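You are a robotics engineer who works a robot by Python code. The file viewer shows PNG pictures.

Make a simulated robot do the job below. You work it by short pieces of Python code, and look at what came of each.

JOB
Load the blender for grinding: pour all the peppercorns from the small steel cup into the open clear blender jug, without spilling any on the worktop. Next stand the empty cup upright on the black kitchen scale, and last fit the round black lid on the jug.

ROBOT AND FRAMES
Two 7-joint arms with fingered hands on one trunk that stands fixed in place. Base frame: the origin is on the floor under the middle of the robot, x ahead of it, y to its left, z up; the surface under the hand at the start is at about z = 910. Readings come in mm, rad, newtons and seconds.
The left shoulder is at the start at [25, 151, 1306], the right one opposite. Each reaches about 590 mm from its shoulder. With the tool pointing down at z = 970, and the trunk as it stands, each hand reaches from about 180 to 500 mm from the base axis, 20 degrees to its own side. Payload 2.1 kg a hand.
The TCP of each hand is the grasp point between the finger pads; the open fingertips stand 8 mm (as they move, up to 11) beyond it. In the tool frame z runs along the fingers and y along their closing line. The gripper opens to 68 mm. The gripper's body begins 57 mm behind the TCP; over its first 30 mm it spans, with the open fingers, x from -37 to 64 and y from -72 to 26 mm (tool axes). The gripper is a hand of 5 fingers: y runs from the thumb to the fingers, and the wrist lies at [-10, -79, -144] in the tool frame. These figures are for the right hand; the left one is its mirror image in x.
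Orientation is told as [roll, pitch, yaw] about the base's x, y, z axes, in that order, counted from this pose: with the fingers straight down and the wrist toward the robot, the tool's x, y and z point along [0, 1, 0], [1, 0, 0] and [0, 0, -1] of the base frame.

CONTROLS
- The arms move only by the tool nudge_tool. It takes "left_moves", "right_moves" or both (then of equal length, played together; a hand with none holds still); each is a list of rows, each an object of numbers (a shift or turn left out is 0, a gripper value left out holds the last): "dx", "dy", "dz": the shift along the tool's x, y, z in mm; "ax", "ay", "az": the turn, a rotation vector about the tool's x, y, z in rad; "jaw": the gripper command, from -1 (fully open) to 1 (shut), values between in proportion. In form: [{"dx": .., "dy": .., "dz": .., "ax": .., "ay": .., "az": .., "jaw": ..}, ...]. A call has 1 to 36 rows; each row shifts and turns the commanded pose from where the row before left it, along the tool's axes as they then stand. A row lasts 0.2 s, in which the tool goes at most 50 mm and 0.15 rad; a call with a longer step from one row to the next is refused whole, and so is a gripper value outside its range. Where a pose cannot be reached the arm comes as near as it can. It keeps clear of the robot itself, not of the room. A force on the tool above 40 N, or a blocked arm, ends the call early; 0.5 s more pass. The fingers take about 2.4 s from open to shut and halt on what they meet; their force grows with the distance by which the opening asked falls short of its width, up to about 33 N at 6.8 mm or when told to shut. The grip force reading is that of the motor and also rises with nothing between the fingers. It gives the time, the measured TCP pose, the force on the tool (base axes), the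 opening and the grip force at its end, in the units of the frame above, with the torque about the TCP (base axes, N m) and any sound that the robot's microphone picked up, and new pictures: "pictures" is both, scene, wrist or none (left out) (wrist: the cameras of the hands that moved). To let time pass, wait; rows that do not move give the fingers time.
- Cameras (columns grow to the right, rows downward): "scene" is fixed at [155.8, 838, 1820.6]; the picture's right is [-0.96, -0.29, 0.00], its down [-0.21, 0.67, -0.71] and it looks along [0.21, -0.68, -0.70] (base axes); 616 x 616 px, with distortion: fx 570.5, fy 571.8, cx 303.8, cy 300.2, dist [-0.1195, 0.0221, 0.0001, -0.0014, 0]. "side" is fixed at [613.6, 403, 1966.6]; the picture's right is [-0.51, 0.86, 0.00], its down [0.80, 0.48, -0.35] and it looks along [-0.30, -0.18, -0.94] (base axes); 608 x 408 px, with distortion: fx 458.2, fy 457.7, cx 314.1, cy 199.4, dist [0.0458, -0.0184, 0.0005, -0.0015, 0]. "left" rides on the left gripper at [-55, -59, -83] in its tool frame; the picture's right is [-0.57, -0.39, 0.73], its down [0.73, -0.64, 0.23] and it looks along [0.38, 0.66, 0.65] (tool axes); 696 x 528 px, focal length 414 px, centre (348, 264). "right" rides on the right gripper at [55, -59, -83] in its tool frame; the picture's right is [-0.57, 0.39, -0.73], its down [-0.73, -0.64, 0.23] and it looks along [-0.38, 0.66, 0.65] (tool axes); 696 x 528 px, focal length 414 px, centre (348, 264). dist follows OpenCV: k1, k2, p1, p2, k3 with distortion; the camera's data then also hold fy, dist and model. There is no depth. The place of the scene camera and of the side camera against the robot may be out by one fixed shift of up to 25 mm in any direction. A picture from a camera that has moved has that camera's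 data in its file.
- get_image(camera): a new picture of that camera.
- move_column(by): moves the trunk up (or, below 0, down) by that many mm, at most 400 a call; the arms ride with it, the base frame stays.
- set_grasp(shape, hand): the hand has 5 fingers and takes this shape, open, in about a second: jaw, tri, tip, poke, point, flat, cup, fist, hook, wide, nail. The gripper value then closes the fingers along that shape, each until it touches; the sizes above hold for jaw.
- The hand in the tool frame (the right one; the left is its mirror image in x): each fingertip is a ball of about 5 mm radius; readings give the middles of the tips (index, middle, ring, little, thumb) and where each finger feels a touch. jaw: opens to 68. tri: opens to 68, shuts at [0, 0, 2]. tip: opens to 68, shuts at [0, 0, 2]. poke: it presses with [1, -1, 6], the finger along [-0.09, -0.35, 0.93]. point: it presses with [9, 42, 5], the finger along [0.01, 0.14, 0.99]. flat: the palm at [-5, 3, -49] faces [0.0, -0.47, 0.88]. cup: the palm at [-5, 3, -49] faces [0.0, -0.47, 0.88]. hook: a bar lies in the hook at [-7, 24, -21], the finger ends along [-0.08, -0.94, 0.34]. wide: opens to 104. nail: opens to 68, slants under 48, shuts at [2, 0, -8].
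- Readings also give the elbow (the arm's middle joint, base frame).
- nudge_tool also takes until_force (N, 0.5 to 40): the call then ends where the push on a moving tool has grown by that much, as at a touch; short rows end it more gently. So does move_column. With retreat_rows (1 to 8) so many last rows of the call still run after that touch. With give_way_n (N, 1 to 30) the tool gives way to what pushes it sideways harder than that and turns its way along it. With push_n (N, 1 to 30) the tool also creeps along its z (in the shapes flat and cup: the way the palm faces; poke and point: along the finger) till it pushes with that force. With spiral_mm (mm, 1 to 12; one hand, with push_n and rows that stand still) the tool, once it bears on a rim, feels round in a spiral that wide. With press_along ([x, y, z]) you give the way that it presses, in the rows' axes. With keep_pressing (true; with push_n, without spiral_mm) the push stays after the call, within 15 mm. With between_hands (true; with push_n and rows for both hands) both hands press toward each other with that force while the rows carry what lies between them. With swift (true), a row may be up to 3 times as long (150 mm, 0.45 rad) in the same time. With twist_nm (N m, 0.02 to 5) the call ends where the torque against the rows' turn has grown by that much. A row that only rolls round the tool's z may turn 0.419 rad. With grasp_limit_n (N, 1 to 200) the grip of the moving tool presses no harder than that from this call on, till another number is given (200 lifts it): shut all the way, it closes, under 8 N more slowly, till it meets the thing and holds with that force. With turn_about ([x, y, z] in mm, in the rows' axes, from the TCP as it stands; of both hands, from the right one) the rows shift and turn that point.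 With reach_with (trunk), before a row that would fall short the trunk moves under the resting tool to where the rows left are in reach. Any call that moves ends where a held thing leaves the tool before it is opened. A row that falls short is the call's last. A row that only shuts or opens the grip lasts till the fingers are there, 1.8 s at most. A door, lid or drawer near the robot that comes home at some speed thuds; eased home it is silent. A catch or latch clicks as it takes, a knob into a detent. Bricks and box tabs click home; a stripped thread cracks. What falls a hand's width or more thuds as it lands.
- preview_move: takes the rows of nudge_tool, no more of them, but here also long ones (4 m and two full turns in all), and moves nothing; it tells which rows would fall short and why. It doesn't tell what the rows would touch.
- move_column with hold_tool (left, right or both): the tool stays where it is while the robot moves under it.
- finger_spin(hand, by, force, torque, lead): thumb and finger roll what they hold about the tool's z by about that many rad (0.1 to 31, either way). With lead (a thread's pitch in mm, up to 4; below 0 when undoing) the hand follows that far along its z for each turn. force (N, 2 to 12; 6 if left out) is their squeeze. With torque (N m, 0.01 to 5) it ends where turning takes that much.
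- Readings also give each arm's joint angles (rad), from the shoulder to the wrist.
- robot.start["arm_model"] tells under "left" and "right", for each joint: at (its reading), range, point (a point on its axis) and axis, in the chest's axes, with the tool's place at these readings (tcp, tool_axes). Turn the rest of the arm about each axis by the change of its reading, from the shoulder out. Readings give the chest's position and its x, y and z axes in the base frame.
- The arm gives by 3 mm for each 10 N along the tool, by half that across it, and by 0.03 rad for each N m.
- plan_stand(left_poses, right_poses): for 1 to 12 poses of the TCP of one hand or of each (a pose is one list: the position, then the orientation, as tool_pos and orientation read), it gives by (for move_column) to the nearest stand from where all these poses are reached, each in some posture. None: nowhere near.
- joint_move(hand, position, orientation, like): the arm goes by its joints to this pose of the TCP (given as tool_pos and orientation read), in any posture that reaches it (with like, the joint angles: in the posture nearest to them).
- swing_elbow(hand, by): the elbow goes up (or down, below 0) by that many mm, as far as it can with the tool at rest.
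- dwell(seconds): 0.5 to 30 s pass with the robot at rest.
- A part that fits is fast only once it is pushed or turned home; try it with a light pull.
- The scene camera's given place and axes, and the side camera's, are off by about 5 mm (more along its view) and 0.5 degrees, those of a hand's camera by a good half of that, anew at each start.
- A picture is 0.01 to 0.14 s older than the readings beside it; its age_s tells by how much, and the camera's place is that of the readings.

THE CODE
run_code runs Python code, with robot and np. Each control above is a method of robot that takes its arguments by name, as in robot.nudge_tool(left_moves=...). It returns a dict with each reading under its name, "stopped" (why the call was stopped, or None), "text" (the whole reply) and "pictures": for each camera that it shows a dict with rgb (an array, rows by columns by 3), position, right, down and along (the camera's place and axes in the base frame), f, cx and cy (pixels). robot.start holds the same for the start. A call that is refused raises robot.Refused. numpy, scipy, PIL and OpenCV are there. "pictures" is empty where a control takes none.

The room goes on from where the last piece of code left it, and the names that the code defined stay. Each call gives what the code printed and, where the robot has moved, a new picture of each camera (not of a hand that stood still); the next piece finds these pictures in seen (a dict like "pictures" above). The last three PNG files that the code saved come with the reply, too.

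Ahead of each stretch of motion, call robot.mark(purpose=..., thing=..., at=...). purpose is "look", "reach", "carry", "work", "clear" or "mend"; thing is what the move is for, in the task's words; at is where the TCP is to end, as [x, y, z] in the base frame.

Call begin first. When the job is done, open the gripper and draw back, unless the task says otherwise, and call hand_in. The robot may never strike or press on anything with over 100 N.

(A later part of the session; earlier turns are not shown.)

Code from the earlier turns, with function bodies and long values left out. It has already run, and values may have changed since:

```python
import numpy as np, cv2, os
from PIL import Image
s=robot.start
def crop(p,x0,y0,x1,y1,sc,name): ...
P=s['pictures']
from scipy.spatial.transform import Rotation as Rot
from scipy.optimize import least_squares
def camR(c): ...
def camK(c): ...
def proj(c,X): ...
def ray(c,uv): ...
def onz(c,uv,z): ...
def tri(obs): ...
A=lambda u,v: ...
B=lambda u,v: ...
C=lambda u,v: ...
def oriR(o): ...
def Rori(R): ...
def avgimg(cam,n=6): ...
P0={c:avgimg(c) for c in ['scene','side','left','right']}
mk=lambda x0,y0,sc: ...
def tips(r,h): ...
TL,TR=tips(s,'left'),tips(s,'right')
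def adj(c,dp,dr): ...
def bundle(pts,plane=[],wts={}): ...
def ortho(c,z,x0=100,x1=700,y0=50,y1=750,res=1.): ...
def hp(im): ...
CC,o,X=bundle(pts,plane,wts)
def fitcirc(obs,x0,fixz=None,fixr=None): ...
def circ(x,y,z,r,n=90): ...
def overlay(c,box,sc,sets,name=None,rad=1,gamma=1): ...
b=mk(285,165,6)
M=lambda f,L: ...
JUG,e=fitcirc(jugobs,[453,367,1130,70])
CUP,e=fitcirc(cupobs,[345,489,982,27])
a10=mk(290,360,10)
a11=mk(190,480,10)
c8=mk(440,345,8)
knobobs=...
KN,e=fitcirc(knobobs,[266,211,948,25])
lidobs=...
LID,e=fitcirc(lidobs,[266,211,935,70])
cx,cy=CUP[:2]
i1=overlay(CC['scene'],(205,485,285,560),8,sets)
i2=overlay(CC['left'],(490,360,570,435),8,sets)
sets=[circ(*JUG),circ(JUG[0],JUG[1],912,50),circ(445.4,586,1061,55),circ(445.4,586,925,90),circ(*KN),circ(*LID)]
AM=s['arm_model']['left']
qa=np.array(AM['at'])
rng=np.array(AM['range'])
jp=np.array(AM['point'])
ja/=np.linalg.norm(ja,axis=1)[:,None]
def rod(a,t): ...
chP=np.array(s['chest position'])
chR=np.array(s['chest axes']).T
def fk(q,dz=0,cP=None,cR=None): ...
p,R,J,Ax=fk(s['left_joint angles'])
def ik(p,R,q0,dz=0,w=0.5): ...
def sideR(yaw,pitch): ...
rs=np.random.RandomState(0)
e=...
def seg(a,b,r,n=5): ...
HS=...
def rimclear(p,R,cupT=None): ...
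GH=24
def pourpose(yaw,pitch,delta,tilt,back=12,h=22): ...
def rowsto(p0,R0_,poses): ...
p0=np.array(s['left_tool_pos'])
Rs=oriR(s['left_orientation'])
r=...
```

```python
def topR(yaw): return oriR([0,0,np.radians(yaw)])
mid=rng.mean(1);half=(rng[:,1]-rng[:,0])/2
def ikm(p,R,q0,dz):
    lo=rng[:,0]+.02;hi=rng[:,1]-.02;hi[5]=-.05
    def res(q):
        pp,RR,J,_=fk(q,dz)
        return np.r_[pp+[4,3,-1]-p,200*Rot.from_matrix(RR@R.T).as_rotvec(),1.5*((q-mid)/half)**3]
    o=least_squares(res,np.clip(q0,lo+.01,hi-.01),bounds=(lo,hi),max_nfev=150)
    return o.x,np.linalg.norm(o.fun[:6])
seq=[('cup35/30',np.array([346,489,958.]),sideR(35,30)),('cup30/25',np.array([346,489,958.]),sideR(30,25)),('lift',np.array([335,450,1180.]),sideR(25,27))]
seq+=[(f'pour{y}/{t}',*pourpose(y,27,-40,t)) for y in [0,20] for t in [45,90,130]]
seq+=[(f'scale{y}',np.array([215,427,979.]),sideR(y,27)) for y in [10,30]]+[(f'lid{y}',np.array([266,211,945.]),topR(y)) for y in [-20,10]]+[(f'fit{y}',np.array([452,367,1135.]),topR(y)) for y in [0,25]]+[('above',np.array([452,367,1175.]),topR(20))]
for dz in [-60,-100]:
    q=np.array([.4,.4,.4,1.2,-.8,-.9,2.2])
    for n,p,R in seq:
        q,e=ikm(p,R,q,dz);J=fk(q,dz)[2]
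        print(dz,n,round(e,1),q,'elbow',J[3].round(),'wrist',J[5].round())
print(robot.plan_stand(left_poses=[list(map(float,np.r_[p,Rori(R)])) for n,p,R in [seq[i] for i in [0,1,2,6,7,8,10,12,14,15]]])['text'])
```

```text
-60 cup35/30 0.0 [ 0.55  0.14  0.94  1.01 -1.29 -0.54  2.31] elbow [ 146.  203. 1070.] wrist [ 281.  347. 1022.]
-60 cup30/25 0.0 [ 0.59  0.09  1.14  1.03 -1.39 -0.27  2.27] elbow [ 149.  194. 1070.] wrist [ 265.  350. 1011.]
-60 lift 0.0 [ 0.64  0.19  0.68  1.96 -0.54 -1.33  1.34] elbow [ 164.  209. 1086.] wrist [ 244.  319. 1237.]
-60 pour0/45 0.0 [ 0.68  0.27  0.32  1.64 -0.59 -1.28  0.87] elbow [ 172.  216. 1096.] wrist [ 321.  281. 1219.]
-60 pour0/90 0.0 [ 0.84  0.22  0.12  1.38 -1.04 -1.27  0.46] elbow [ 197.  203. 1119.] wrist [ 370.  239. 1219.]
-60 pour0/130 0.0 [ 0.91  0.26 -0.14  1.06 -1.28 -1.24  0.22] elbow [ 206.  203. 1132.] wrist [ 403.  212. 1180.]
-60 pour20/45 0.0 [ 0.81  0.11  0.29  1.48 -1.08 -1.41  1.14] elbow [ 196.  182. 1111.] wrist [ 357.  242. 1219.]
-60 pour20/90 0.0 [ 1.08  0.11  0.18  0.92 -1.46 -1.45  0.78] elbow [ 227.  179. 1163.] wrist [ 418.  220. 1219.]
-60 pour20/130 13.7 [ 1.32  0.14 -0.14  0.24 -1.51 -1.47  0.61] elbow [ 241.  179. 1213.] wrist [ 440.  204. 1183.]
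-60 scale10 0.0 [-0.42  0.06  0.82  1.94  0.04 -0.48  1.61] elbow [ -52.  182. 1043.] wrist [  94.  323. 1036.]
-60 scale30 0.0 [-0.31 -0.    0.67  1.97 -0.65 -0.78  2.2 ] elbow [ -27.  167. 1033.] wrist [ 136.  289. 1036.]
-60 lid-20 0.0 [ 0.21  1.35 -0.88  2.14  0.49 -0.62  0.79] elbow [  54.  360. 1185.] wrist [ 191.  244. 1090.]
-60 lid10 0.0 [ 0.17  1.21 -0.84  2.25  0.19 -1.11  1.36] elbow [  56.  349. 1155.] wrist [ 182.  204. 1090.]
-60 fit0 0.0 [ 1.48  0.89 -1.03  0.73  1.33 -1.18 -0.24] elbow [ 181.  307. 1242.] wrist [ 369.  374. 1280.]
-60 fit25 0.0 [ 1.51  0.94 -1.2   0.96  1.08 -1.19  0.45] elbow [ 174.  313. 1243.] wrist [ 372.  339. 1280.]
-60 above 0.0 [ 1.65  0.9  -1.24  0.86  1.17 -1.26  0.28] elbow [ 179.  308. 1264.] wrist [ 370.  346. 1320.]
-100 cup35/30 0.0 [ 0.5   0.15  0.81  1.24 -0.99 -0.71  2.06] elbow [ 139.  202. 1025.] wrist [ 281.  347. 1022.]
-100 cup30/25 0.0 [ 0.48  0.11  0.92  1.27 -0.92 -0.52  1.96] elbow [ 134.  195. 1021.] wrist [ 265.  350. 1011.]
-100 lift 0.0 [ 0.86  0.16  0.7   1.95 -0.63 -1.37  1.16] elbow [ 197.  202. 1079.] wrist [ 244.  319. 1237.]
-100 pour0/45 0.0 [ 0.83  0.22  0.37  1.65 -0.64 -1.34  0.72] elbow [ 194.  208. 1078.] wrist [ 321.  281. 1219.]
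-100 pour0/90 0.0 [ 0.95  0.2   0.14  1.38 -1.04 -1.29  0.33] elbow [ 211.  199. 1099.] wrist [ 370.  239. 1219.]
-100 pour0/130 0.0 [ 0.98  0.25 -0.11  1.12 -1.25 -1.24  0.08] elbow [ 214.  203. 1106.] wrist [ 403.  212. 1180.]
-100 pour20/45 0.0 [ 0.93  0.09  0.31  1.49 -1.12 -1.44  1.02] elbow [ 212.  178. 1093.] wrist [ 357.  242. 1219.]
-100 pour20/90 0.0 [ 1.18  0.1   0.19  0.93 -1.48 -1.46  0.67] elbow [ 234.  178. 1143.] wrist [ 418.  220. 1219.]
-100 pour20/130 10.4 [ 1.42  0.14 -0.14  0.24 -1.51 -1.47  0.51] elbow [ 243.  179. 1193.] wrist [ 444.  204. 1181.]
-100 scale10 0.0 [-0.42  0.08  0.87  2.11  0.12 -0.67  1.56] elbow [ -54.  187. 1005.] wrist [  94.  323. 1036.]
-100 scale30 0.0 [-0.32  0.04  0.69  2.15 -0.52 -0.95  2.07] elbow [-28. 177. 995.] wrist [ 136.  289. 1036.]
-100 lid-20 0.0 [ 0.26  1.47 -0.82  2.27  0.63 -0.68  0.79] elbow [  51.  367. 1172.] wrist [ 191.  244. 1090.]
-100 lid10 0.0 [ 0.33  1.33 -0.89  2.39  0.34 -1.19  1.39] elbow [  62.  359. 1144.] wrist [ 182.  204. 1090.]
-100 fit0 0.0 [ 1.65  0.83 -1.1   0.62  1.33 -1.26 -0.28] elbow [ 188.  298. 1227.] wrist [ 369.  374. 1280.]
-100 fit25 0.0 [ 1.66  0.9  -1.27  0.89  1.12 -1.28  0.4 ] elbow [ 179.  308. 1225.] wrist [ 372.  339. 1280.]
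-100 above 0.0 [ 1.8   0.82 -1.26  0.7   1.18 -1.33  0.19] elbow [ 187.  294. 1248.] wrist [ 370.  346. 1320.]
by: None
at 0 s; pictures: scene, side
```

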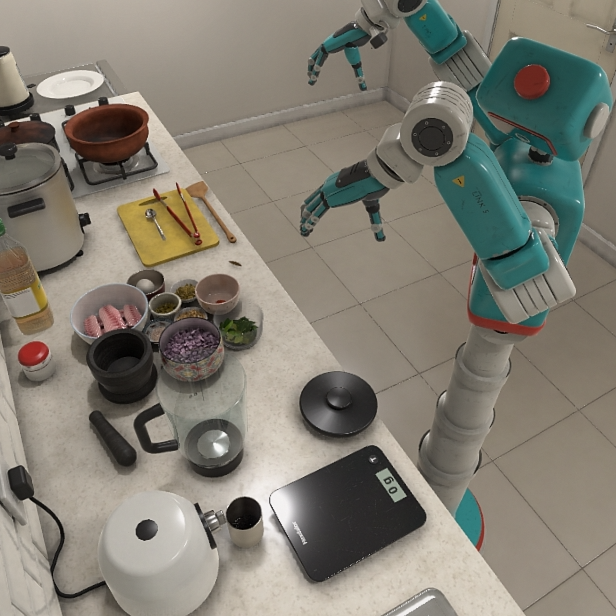

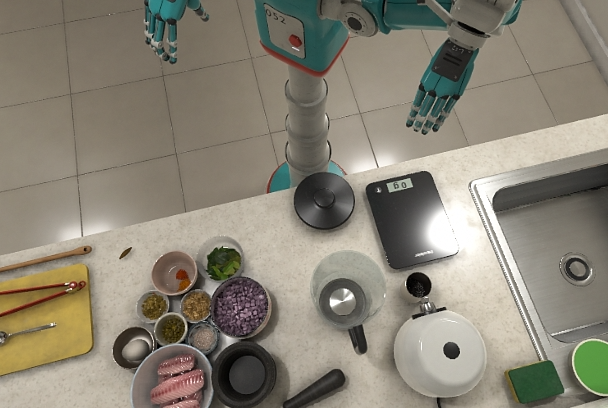

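```python
L=[(np.array([346,489,958.]),sideR(32,27)),(np.array([335,450,1180.]),sideR(15,27))]+[pourpose(-10,27,-38,t) for t in [45,90,130]]+[(np.array([215,427,979.]),sideR(15,27)),(np.array([266,211,945.]),topR(-10)),(np.array([452,367,1135.]),topR(20)),(np.array([452,367,1175.]),topR(20))]
print(robot.plan_stand(left_poses=[list(map(float,np.r_[p,Rori(R)])) for p,R in L])['text'])
for p,R in L: print(p.round(),robot.plan_stand(left_poses=[list(map(float,np.r_[p,Rori(R)]))])['text'])
for dz in [70,100]:
    up=np.array([0,0,dz])
    path=[([262,420,1100],sideR(28,30)),([295,457,990],sideR(32,27))]+L[:5]+[L[2],L[1],L[5],([170,400,1060],sideR(10,27)),([266,211,1040],topR(-10)),L[6],([300,240,1180],topR(0)),L[8],L[7]]
    print(dz,robot.preview_move(left_moves=rowsto(p0,Rs,[(np.array(p)+up,R) for p,R in path]))['text'])
```

```text
by: None
[346. 489. 958.] by: -200.0
[ 335.  450. 1180.] by: 0.0
[ 420.  403. 1142.] by: 0.0
[ 428.  394. 1168.] by: -100.0
[ 444.  377. 1176.] by: -100.0
[215. 427. 979.] by: 0.0
[266. 211. 945.] by: 0.0
[ 452.  367. 1135.] by: None
[ 452.  367. 1175.] by: 0.0
70 left hand would fall short: row 12 (row 12: joint 4 at its end (1 is at the shoulder); short by 120.0 mm and 1.187 rad; another posture of the arm reaches the last pose; with reach_with the robot looks for a place from which the rows are in reach)
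left fingertips at the last pose, as now bent (base frame): [[487.0, 374.0, 1202.0], [485.0, 385.0, 1201.0], [481.0, 395.0, 1204.0], [476.0, 404.0, 1216.0], [414.0, 352.0, 1203.0]]
100 left hand would fall short: row 11, 12, 13 (row 11: joint 4 at its end (1 is at the shoulder); short by 8.0 mm and 0.0 rad; another posture of the arm reaches the last pose; with reach_with the robot looks for a place from which the rows are in reach)
left fingertips at the last pose, as now bent (base frame): [[487.0, 374.0, 1232.0], [484.0, 385.0, 1231.0], [481.0, 395.0, 1234.0], [475.0, 404.0, 1246.0], [414.0, 352.0, 1233.0]]
at 0 s; pictures: scene, side
```

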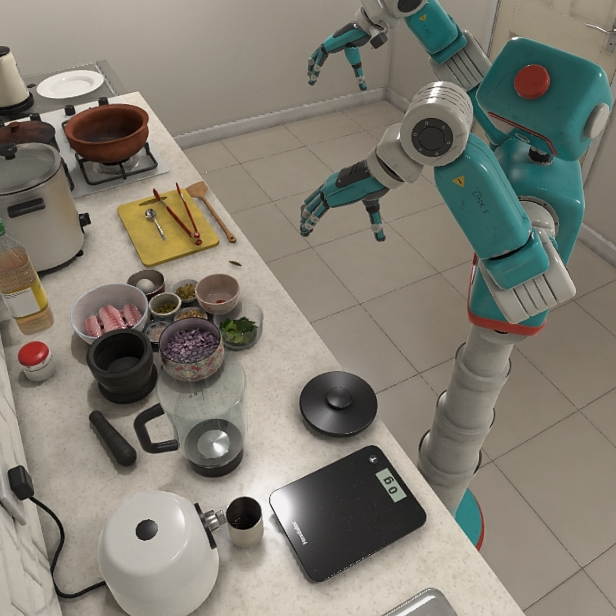

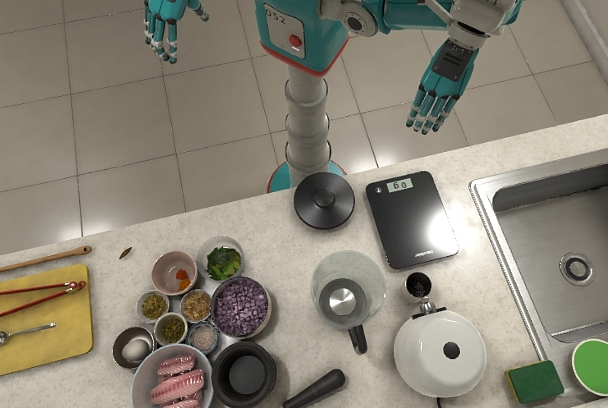

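```python
crop(P0['right'],200,200,600,528,3,'a.png')
crop(P0['scene'],295,0,405,100,10,'b.png')
```

```text
at 0 s; pictures: a.png, b.png
```

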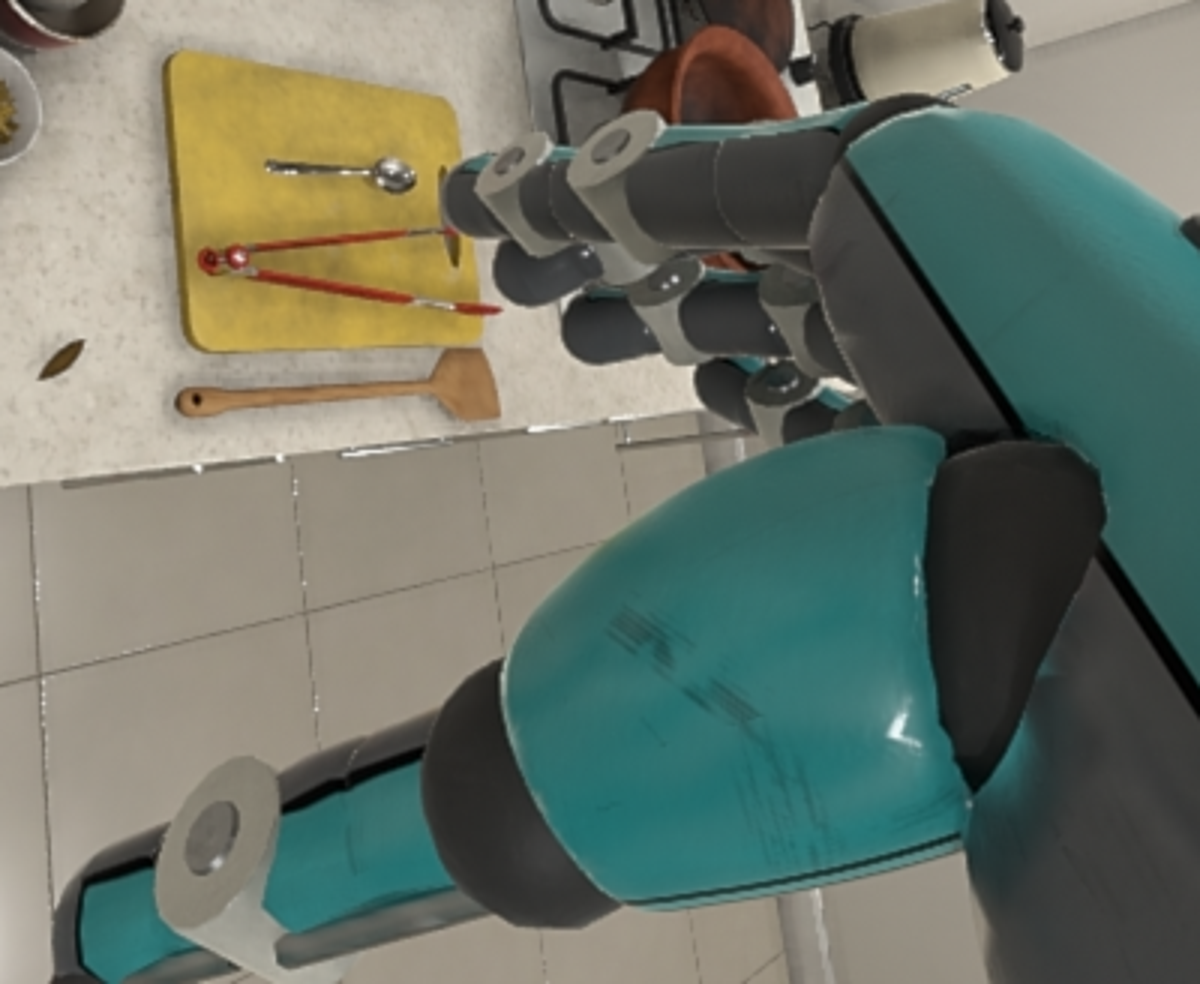

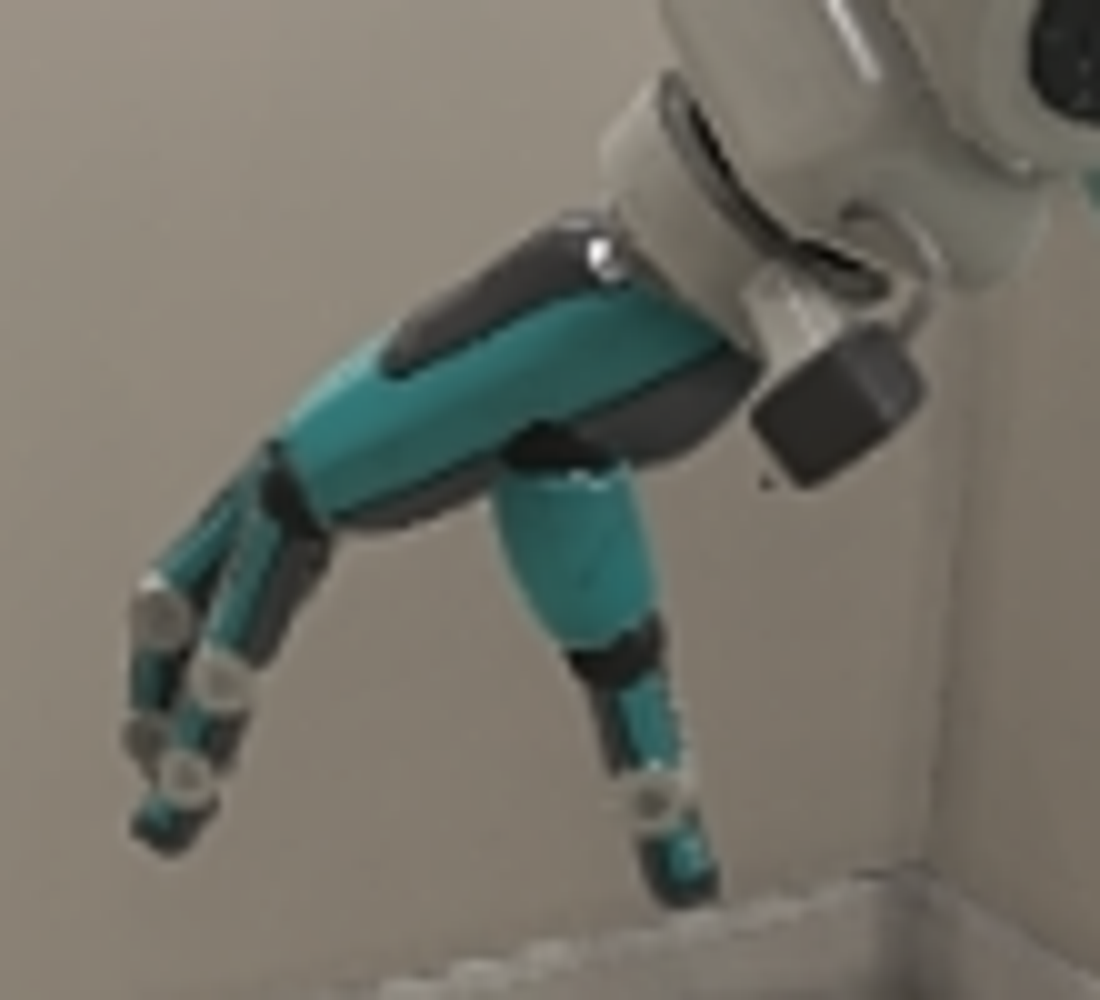

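```python
f1=mk(200,200,3);f2=mk(295,0,10)
pr=np.array(s['right_tool_pos']);Rr=oriR(s['right_orientation'])
for n,u1,u2 in [('idx tip',(476,200),(172,828)),('idx DIP',(510,160),(185,776)),('idx PIP',(611,146),(224,680)),('th IP',(211,837),(654,801)),('th tip',(118,925),(680,872)),('th MCP',(540,795),(615,650)),('idx MCP',(900,170),(300,497))]:
    Y,e=tri([(CC['right'],f1(*u1)),(CC['scene'],f2(*u2))]);print(n,(Y-pr)@Rr,e)
def onx(uv,x):
    v=ray(CC['scene'],uv)@Rr;o=(CC['scene']['position']-pr)@Rr;return o+v*(x-o[0])/v[0]
print('mid PIP',onx(f2(158,615),0),'mid DIP',onx(f2(148,738),-1))
for uv in [(752,418),(808,487),(924,392),(880,322)]: print('cam',onx(f2(*uv),62))
```

```text
idx tip [ 1.81 38.71  3.03] [array([-0.2,  0.1]), array([-0., -0.])]
idx DIP [ 7.35 35.17 -7.69] [array([ 0., -0.]), array([0., 0.])]
idx PIP [  8.79  29.06 -23.7 ] [array([-0.2,  0.1]), array([-0., -0.])]
th IP [  4.66 -35.1  -11.94] [array([ 0.5, -0.8]), array([0.1, 0. ])]
th tip [ -0.67 -39.23   0.65] [array([ 1.7, -3.7]), array([0.5, 0.1])]
th MCP [ -3.42 -26.24 -30.39] [array([ 0.2, -0.2]), array([0., 0.])]
idx MCP [  4.96  19.31 -50.9 ] [array([-1.8,  0.2]), array([-0. , -0.3])]
mid PIP [  0.    41.68 -28.64] mid DIP [-1.   43.35 -9.25]
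cam [ 62.   -55.61 -89.58]
cam [ 62.   -63.6  -81.52]
cam [ 62.   -77.56 -95.56]
cam [  62.    -71.16 -103.74]
at 0 s; pictures: none, as the robot has not moved
```

```python
from scipy.interpolate import PchipInterpolator, CubicSpline
from scipy.spatial.transform import RotationSpline
def pose(r): return np.array(r['left_tool_pos'],float),oriR(r['left_orientation'])
def flow(p0,R0_,wps,step=40,astep=.12,ease=.6,nmin=2):
    Ps=np.array([p0]+[w[0] for w in wps],float);Rr=Rot.from_matrix([R0_]+[w[1] for w in wps])
    d=np.maximum(np.linalg.norm(np.diff(Ps,axis=0),axis=1)/step,(Rr[:-1].inv()*Rr[1:]).magnitude()/astep)+1e-6
    t=np.r_[0,np.cumsum(d)];fp=PchipInterpolator(t,Ps)
    ref=Rr[len(t)//2];fr0=PchipInterpolator(t,(Rr*ref.inv()).as_rotvec());fr=lambda u:Rot.from_rotvec(fr0(u))*ref
    tt=np.linspace(0,t[-1],600);pp=fp(tt);rr=fr(tt)
    c=np.r_[0,np.cumsum(np.maximum(np.linalg.norm(np.diff(pp,axis=0),axis=1)/step,(rr[:-1].inv()*rr[1:]).magnitude()/astep))]
    n=max(nmin,int(np.ceil(c[-1])))
    while True:
        i=np.arange(n);w=np.minimum(1,np.minimum(i+1,n-i)*(1-ease))
        if w.sum()>=c[-1]: break
        n+=1
    u=np.interp(np.cumsum(w)/w.sum()*c[-1],c,tt)
    return [(fp(x),fr(x).as_matrix()) for x in u]
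def show(r):
    for k in r:
        if k in('text','pictures') or k.startswith('right'): continue
        print(k,r[k])
YAW,PIT=33,27
Rg=sideR(YAW,PIT);cupc=np.array([346.0,489.2]);hd=np.array([np.cos(np.radians(YAW)),np.sin(np.radians(YAW)),0])
pg=np.r_[cupc,958]+3*hd;pre=pg-60*Rg[:,2]
robot.mark(purpose='reach',thing='small steel cup',at=list(map(float,pg)))
r=robot.move_column(by=-75);show(r)
r=robot.set_grasp(shape='wide',hand='left');show(r)
p,R=pose(r)
path=flow(p,R,[([268,425,1100],sideR(28,35)),(pre,Rg)],step=42,astep=.13)
print(len(path));print(robot.preview_move(left_moves=rowsto(p,R,path+[(pg,Rg)]+L[1:5]))['text'])
```

```text
stopped None
time_s 1.5
left_tool_pos [248.7, 345.1, 1363.0]
left_orientation [-0.002, 0.001, 0.0]
left_ft_force [0.2, -0.3, 0.0]
left_wrist_torque [-0.01, 0.0, -0.04]
left_opening 67.7
left_grip_force 0.1
left_shape jaw
left_fingertips [[-4.0, 38.1, 2.5], [6.8, 39.1, 3.5], [18.2, 38.2, 0.5], [28.0, 37.0, -12.6], [0.4, -38.7, 1.0]]
left_joint angles [0.148, 2.087, 0.658, 1.264, 1.976, -1.749, 0.024]
left_elbow [37.8, 334.1, 1350.2]
trunk travel left (down, up) [-470.0, 433.0]
chest position [13.0, 2.7, 1232.0]
chest axes [[0.9991, -0.0001, -0.0428], [0.0, 1.0, -0.0024], [0.0428, 0.0024, 0.9991]]
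stopped None
time_s 2.4
left_tool_pos [249.1, 345.1, 1362.5]
left_orientation [-0.002, 0.001, 0.0]
left_ft_force [0.1, 0.3, -0.2]
left_wrist_torque [0.01, -0.01, -0.01]
left_opening 101.7
left_grip_force 0.0
left_shape wide
left_fingertips [[-4.1, 56.1, -8.5], [7.1, 56.3, -8.1], [18.4, 53.5, -10.2], [29.9, 49.7, -22.6], [0.1, -55.5, -8.7]]
left_joint angles [0.148, 2.086, 0.658, 1.265, 1.974, -1.749, 0.024]
left_elbow [37.8, 334.1, 1350.2]
trunk travel left (down, up) [-470.0, 433.0]
chest position [13.2, 2.5, 1232.0]
chest axes [[0.9991, -0.0001, -0.043], [0.0, 1.0, -0.0023], [0.043, 0.0023, 0.9991]]
22
every row is in reach
left fingertips at the last pose, as now bent (base frame): [[493.0, 380.0, 1204.0], [487.0, 383.0, 1213.0], [480.0, 382.0, 1222.0], [472.0, 370.0, 1233.0], [397.0, 355.0, 1155.0]]
at 2 s; pictures: scene, right, left, side
```

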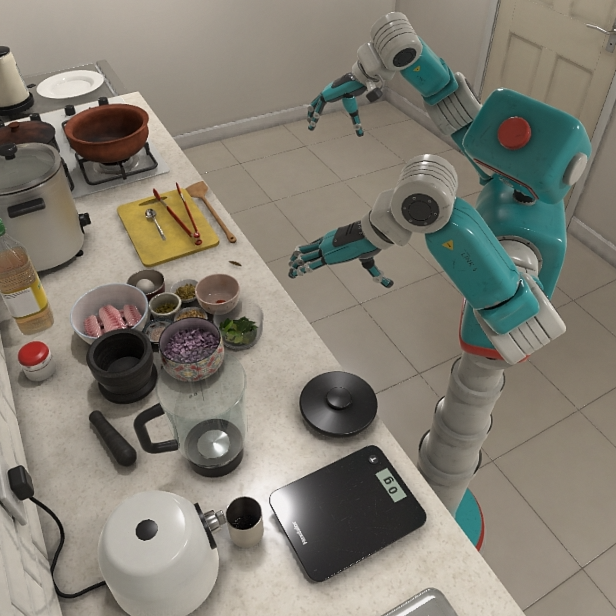

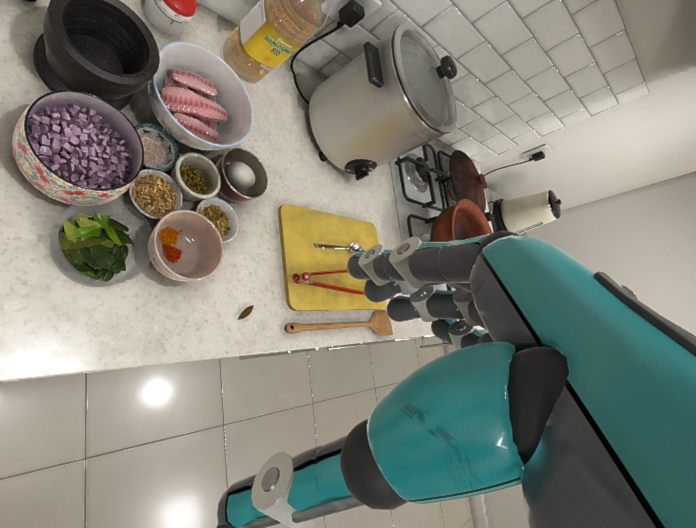

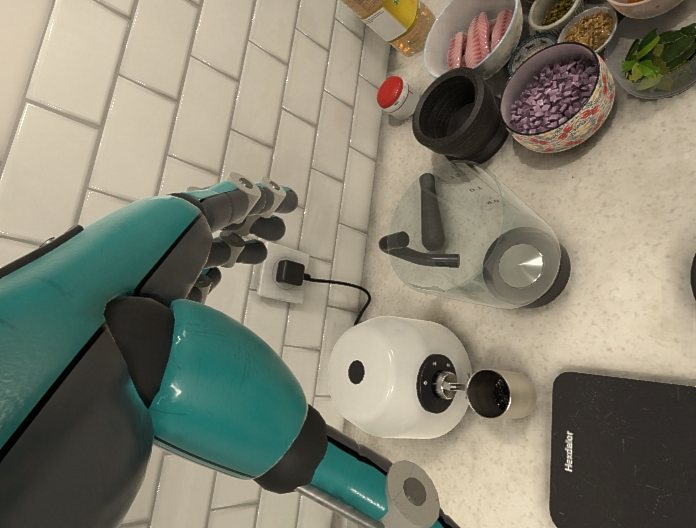

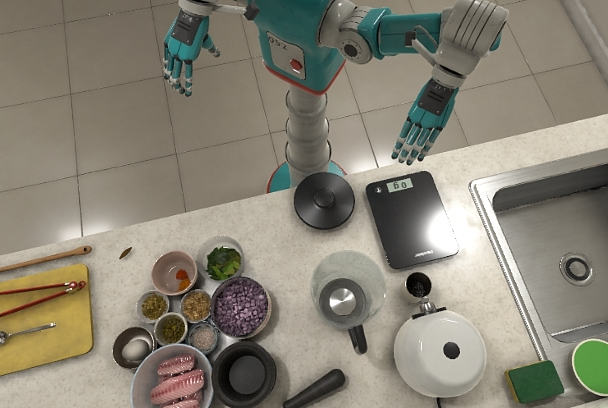

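```python
V=[dict(r=r,left=avgimg('left',4),scene=avgimg('scene',4),side=avgimg('side',4))]
rows=rowsto(p,R,path);rows[8]['jaw']=-0.7
r=robot.nudge_tool(left_moves=rows);show(r);print(pre,Rori(Rg))
```

```text
stopped None
time_s 8.4
left_tool_pos [300.4, 460.9, 986.8]
left_orientation [-1.102, -0.001, 2.143]
left_ft_force [0.3, -0.6, 0.6]
left_wrist_torque [0.0, 0.02, 0.01]
left_opening 88.3
left_grip_force 0.0
left_shape wide
left_fingertips [[-3.9, 48.5, -4.3], [6.7, 49.9, -2.7], [18.2, 48.9, -6.1], [28.3, 45.9, -18.8], [-0.1, -48.4, -4.5]]
left_joint angles [-0.122, 0.747, 0.094, 1.655, -0.447, -1.269, 2.766]
left_elbow [27.4, 300.1, 1070.8]
left joints allow a turn about the tool's z of [5.236, -3.665]
trunk travel left (down, up) [-470.0, 433.0]
chest position [12.4, 2.1, 1230.5]
chest axes [[0.9991, -0.0001, -0.0433], [0.0, 1.0, -0.0022], [0.0433, 0.0022, 0.9991]]
[303.68 461.72 985.24] [-1.1   0.    2.15]
at 8 s; pictures: scene, left, side
```

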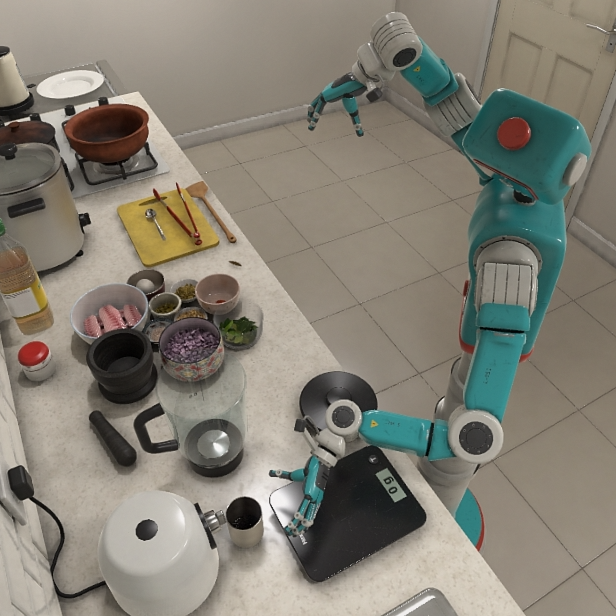

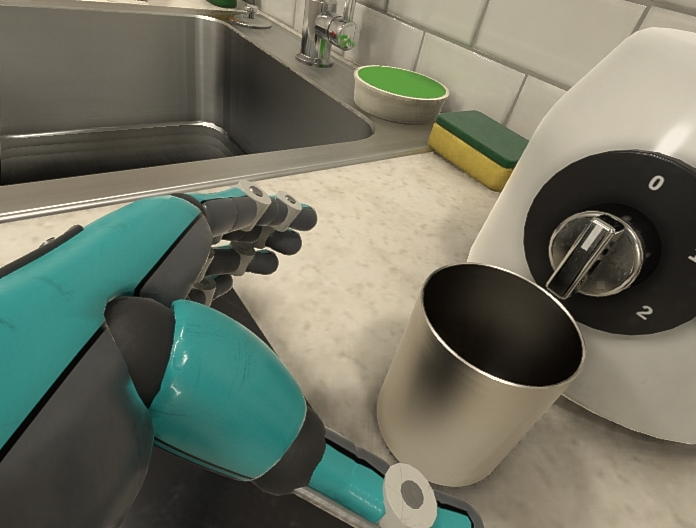

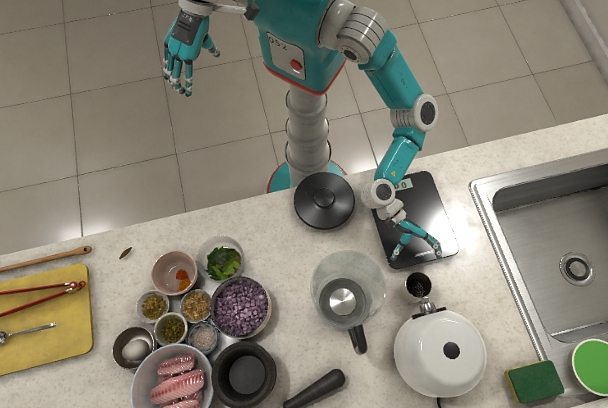

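```python
V.append(dict(r=r,left=avgimg('left',4),scene=avgimg('scene',4),side=avgimg('side',4)))
g=robot.get_image(camera='left');print([k for k in g]);print(g.get('text'))
camT=(np.array(P0['left']['position'])-p0)@Rs; camRT=Rs.T@camR(P0['left']).T
def poseof(c): 
    R=camR(c).T@camRT.T;return np.array(c['position'])-R@camT,R
print(poseof(V[1]['left'])[0],Rori(poseof(V[1]['left'])[1]),poseof(V[0]['left'])[0])
dpT=Rs.T@o.x[15:18];drT=Rs.T@o.x[18:21]
def lcam(c):
    R=poseof(c)[1];return adj(c,R@dpT,R@drT)
cl=lcam(V[1]['left'])
overlay(cl,(360,190,660,500),3.5,[circ(*CUP),circ(cx,cy,925,28),circ(cx,cy,911,26)],'a.png');
overlay(cl,(180,160,500,528),3,[tips(r,'left')],'b.png',rad=3);
```

```text
['stopped', 'text', 'taken', 'pictures']
taken
[301.73 460.18 986.35] [-1.1  -0.    2.14] [ 251.48  345.25 1364.35]
at 8 s; pictures: a.png, b.png
```

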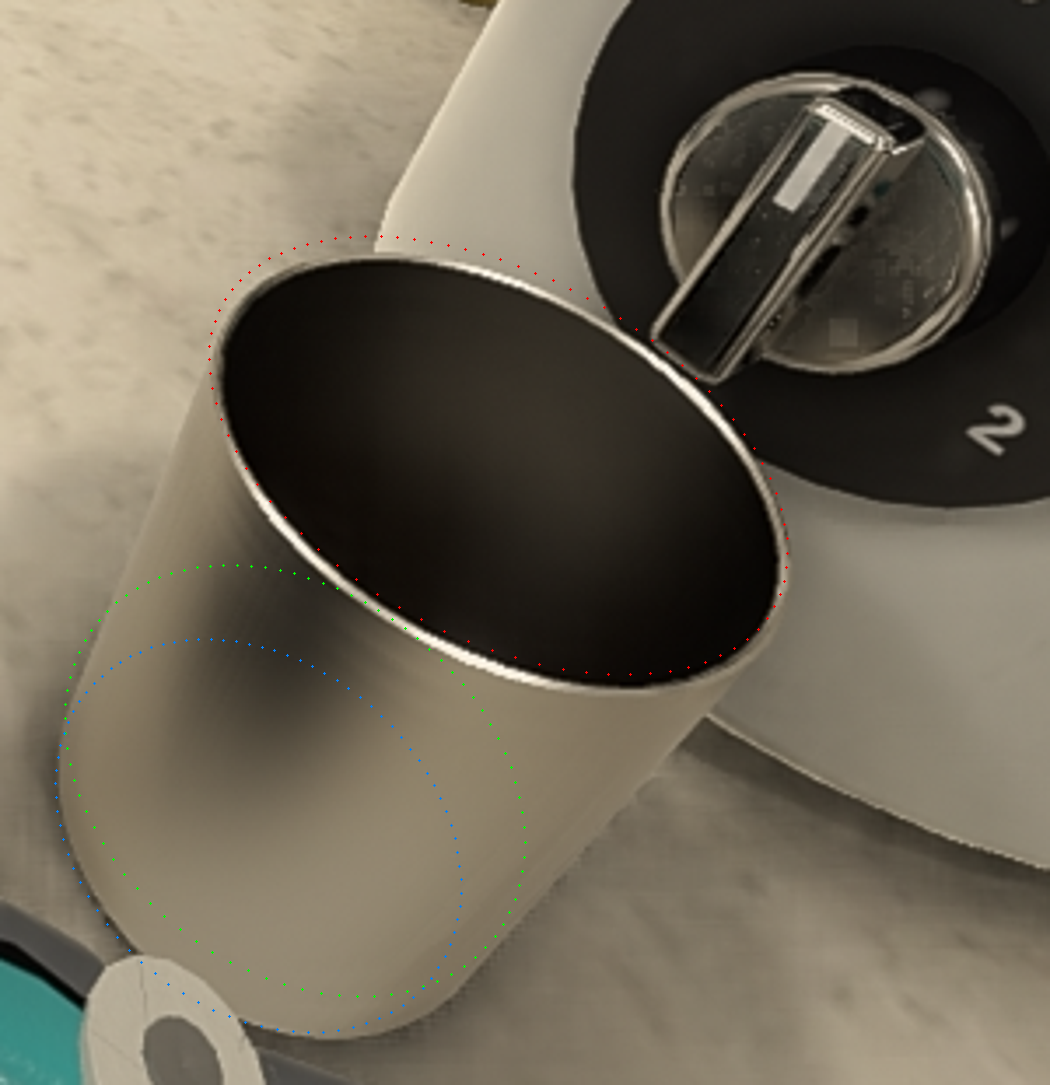

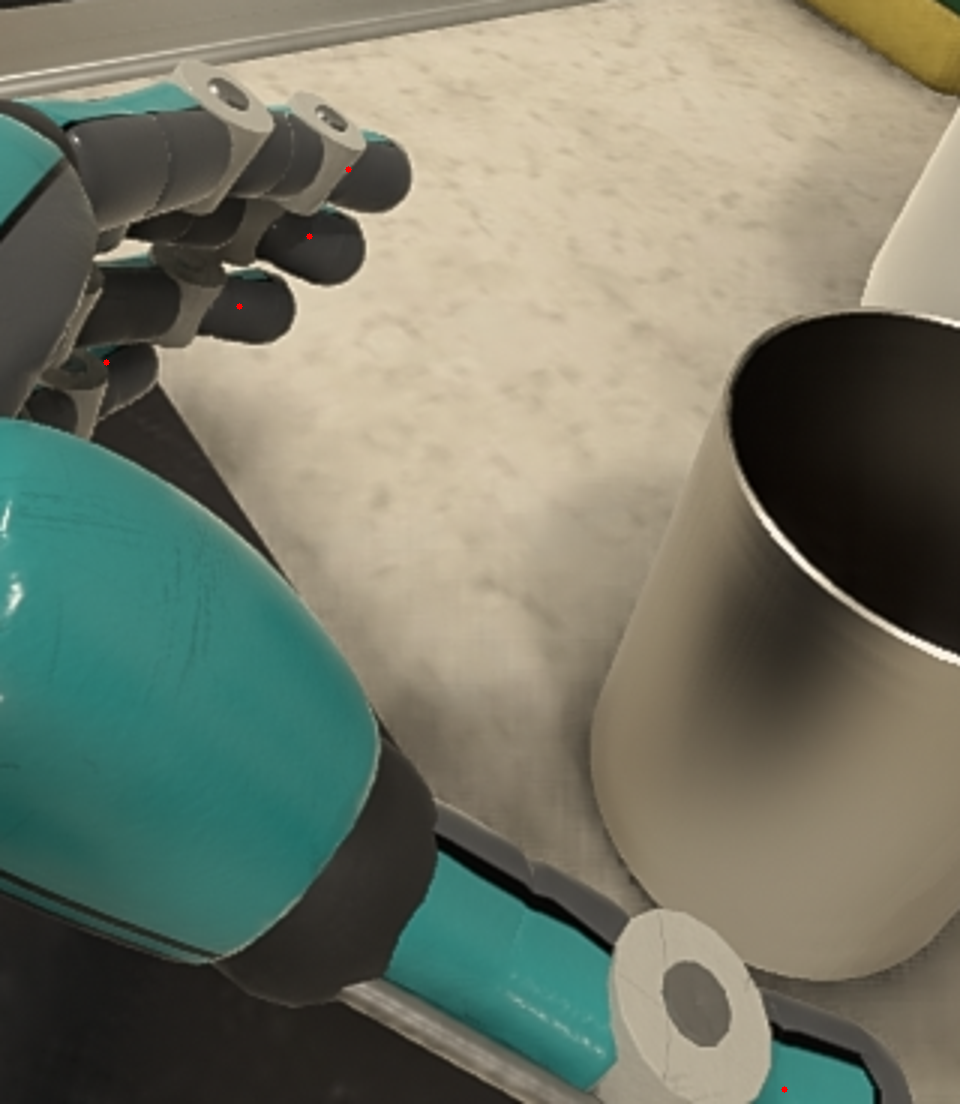

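```python
def wc(n,v): c=dict(CC[n]);c['rgb']=v[n]['rgb'];return c
i1=overlay(wc('scene',V[1]),(260,455,330,545),8,[tips(V[1]['r'],'left')],rad=2)
i2=overlay(wc('side',V[1]),(380,195,450,285),8,[tips(V[1]['r'],'left')],rad=2)
Image.fromarray(np.hstack([i1,i2])).save('a.png')
overlay(CC['left'],(220,200,500,528),3,[TL],'b.png',rad=3)
overlay(lcam(V[0]['left']),(330,60,630,480),3,[np.array([X[k] for k in ['cone','cuprim','basetop','logo','redcap']])],'c.png',rad=1);
print(camT,(V[0]['left']['position']-pose(V[0]['r'])[0])@pose(V[0]['r'])[1],(V[1]['left']['position']-pose(V[1]['r'])[0])@pose(V[1]['r'])[1],(P['left']['position']-p0)@Rs,(seen['left']['position']-pose(V[1]['r'])[0])@pose(V[1]['r'])[1])
```

```text
[-55.8  -58.98 -82.04] [-55.57 -56.48 -84.03] [-55.69 -60.35 -81.18] [-55.8  -58.98 -82.04] [-55.69 -60.35 -81.18]
at 8 s; pictures: a.png, b.png, c.png
```

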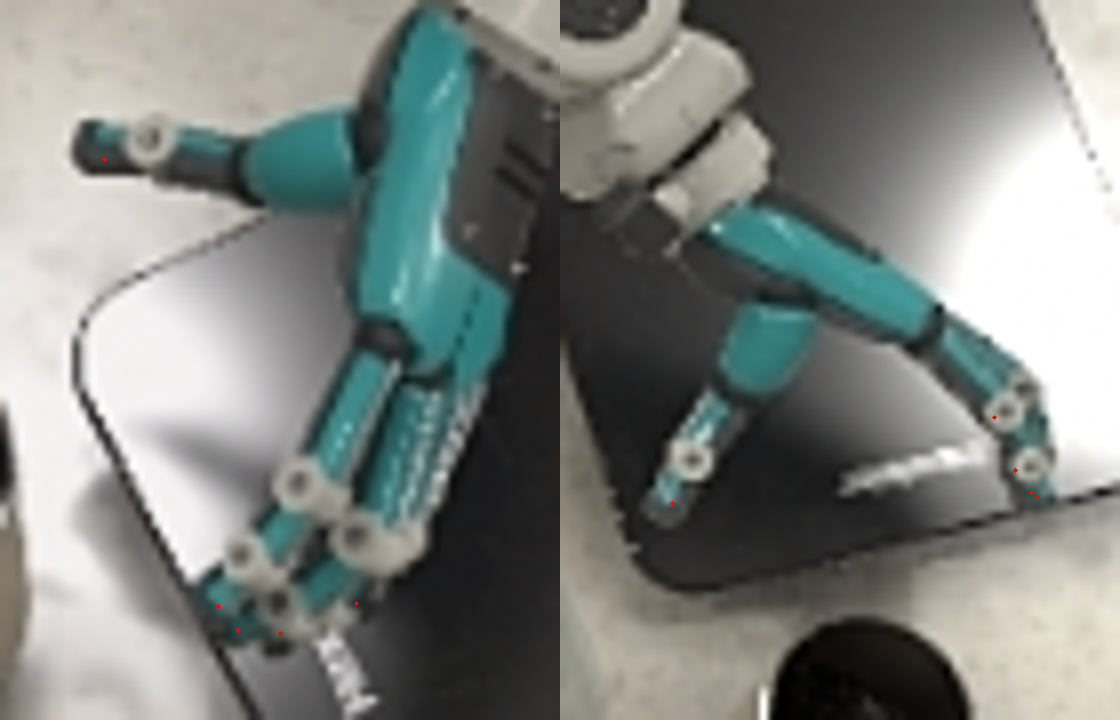

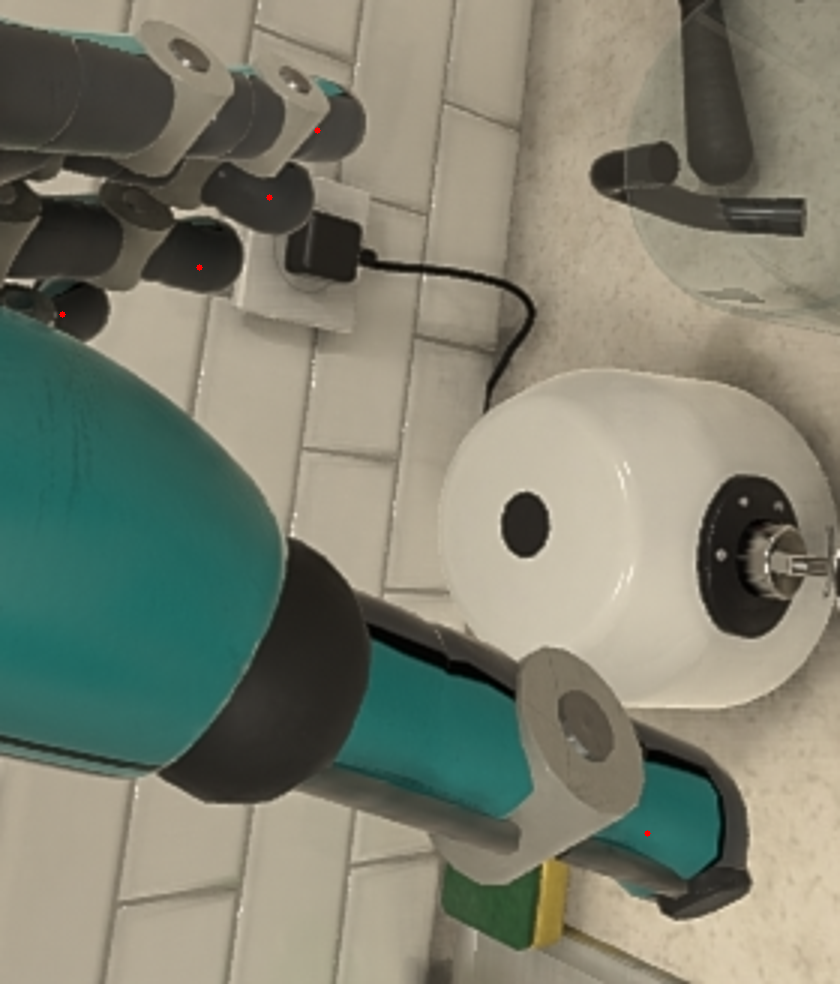

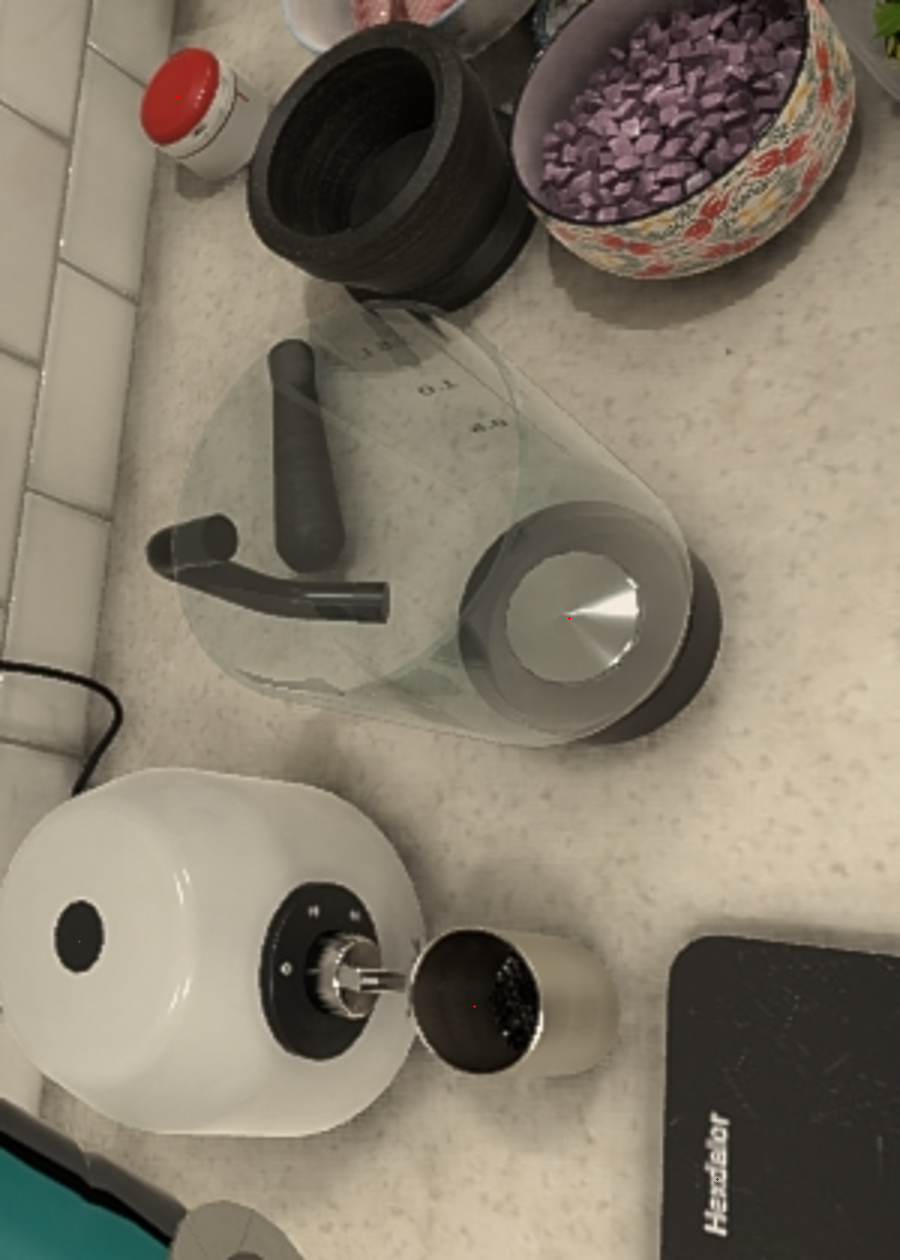

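```python
camT=np.array([-55.2,-59,-82.8])
cl=lcam(V[1]['left']);f3=mk(360,190,3.5)
rim1=M(f3,[(380,253),(215,365),(789,565),(630,689),(470,668),(262,512),(680,370),(500,274),(250,290),(745,660),(340,590)])
cfit,e=fitcirc([(cl,rim1)],CUP,fixz=982);print(cfit,e)
cupc=(cfit[:2]+CUP[:2])/2
def cur(r,cam=None):
    c=cam or robot.get_image(camera='left')['pictures']['left']
    p1,R1=poseof(c);p2,R2=pose(r)
    return .7*p1+.3*p2,Rot.from_matrix([R1,R2]).mean().as_matrix()
p,R=cur(r);pg=np.r_[cupc,958]+3*hd;print(p,pg)
rows=rowsto(p,R,flow(p,R,[(pg,Rg)],step=18))
pv=robot.preview_move(left_moves=rows)['text'];print(pv)
if pv.startswith('every'):
    r=robot.nudge_tool(left_moves=rows+[{'jaw':1}],grasp_limit_n=15);show(r)
```

```text
[346.54 488.06 981.79  27.44] 0.4425043703896747
[301.88 460.77 986.62] [348.83 490.37 958.  ]
every row is in reach
left fingertips at the last pose, as now bent (base frame): [[321.0, 531.0, 964.0], [317.0, 529.0, 954.0], [311.0, 525.0, 945.0], [299.0, 514.0, 941.0], [373.0, 449.0, 960.0]]
stopped None
time_s 12.1
left_tool_pos [349.3, 492.6, 959.1]
left_orientation [-1.098, -0.003, 2.152]
left_ft_force [0.3, -0.7, 0.6]
left_wrist_torque [0.01, 0.01, 0.02]
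left_opening 52.6
left_grip_force 14.9
left_shape wide
left_fingertips [[-4.3, 27.0, 3.3], [7.2, 28.6, 3.1], [18.4, 26.8, -0.1], [28.3, 25.7, -8.0], [-1.0, -30.1, 3.9]]
left_touch [[-4.4, 25.8, -0.2], [7.1, 26.0, 1.7], [18.2, 25.1, 1.5], None, [-1.6, -29.9, -5.8]]
left_joint angles [0.272, 0.623, 0.042, 1.101, -0.618, -0.976, 2.752]
left_elbow [92.7, 280.7, 1064.4]
left joints allow a turn about the tool's z of [1.047, -2.793]
trunk travel left (down, up) [-470.0, 433.0]
chest position [12.9, 1.7, 1230.0]
chest axes [[0.999, -0.0001, -0.0438], [0.0, 1.0, -0.0019], [0.0438, 0.0019, 0.999]]
at 12 s; pictures: scene, left, side
```

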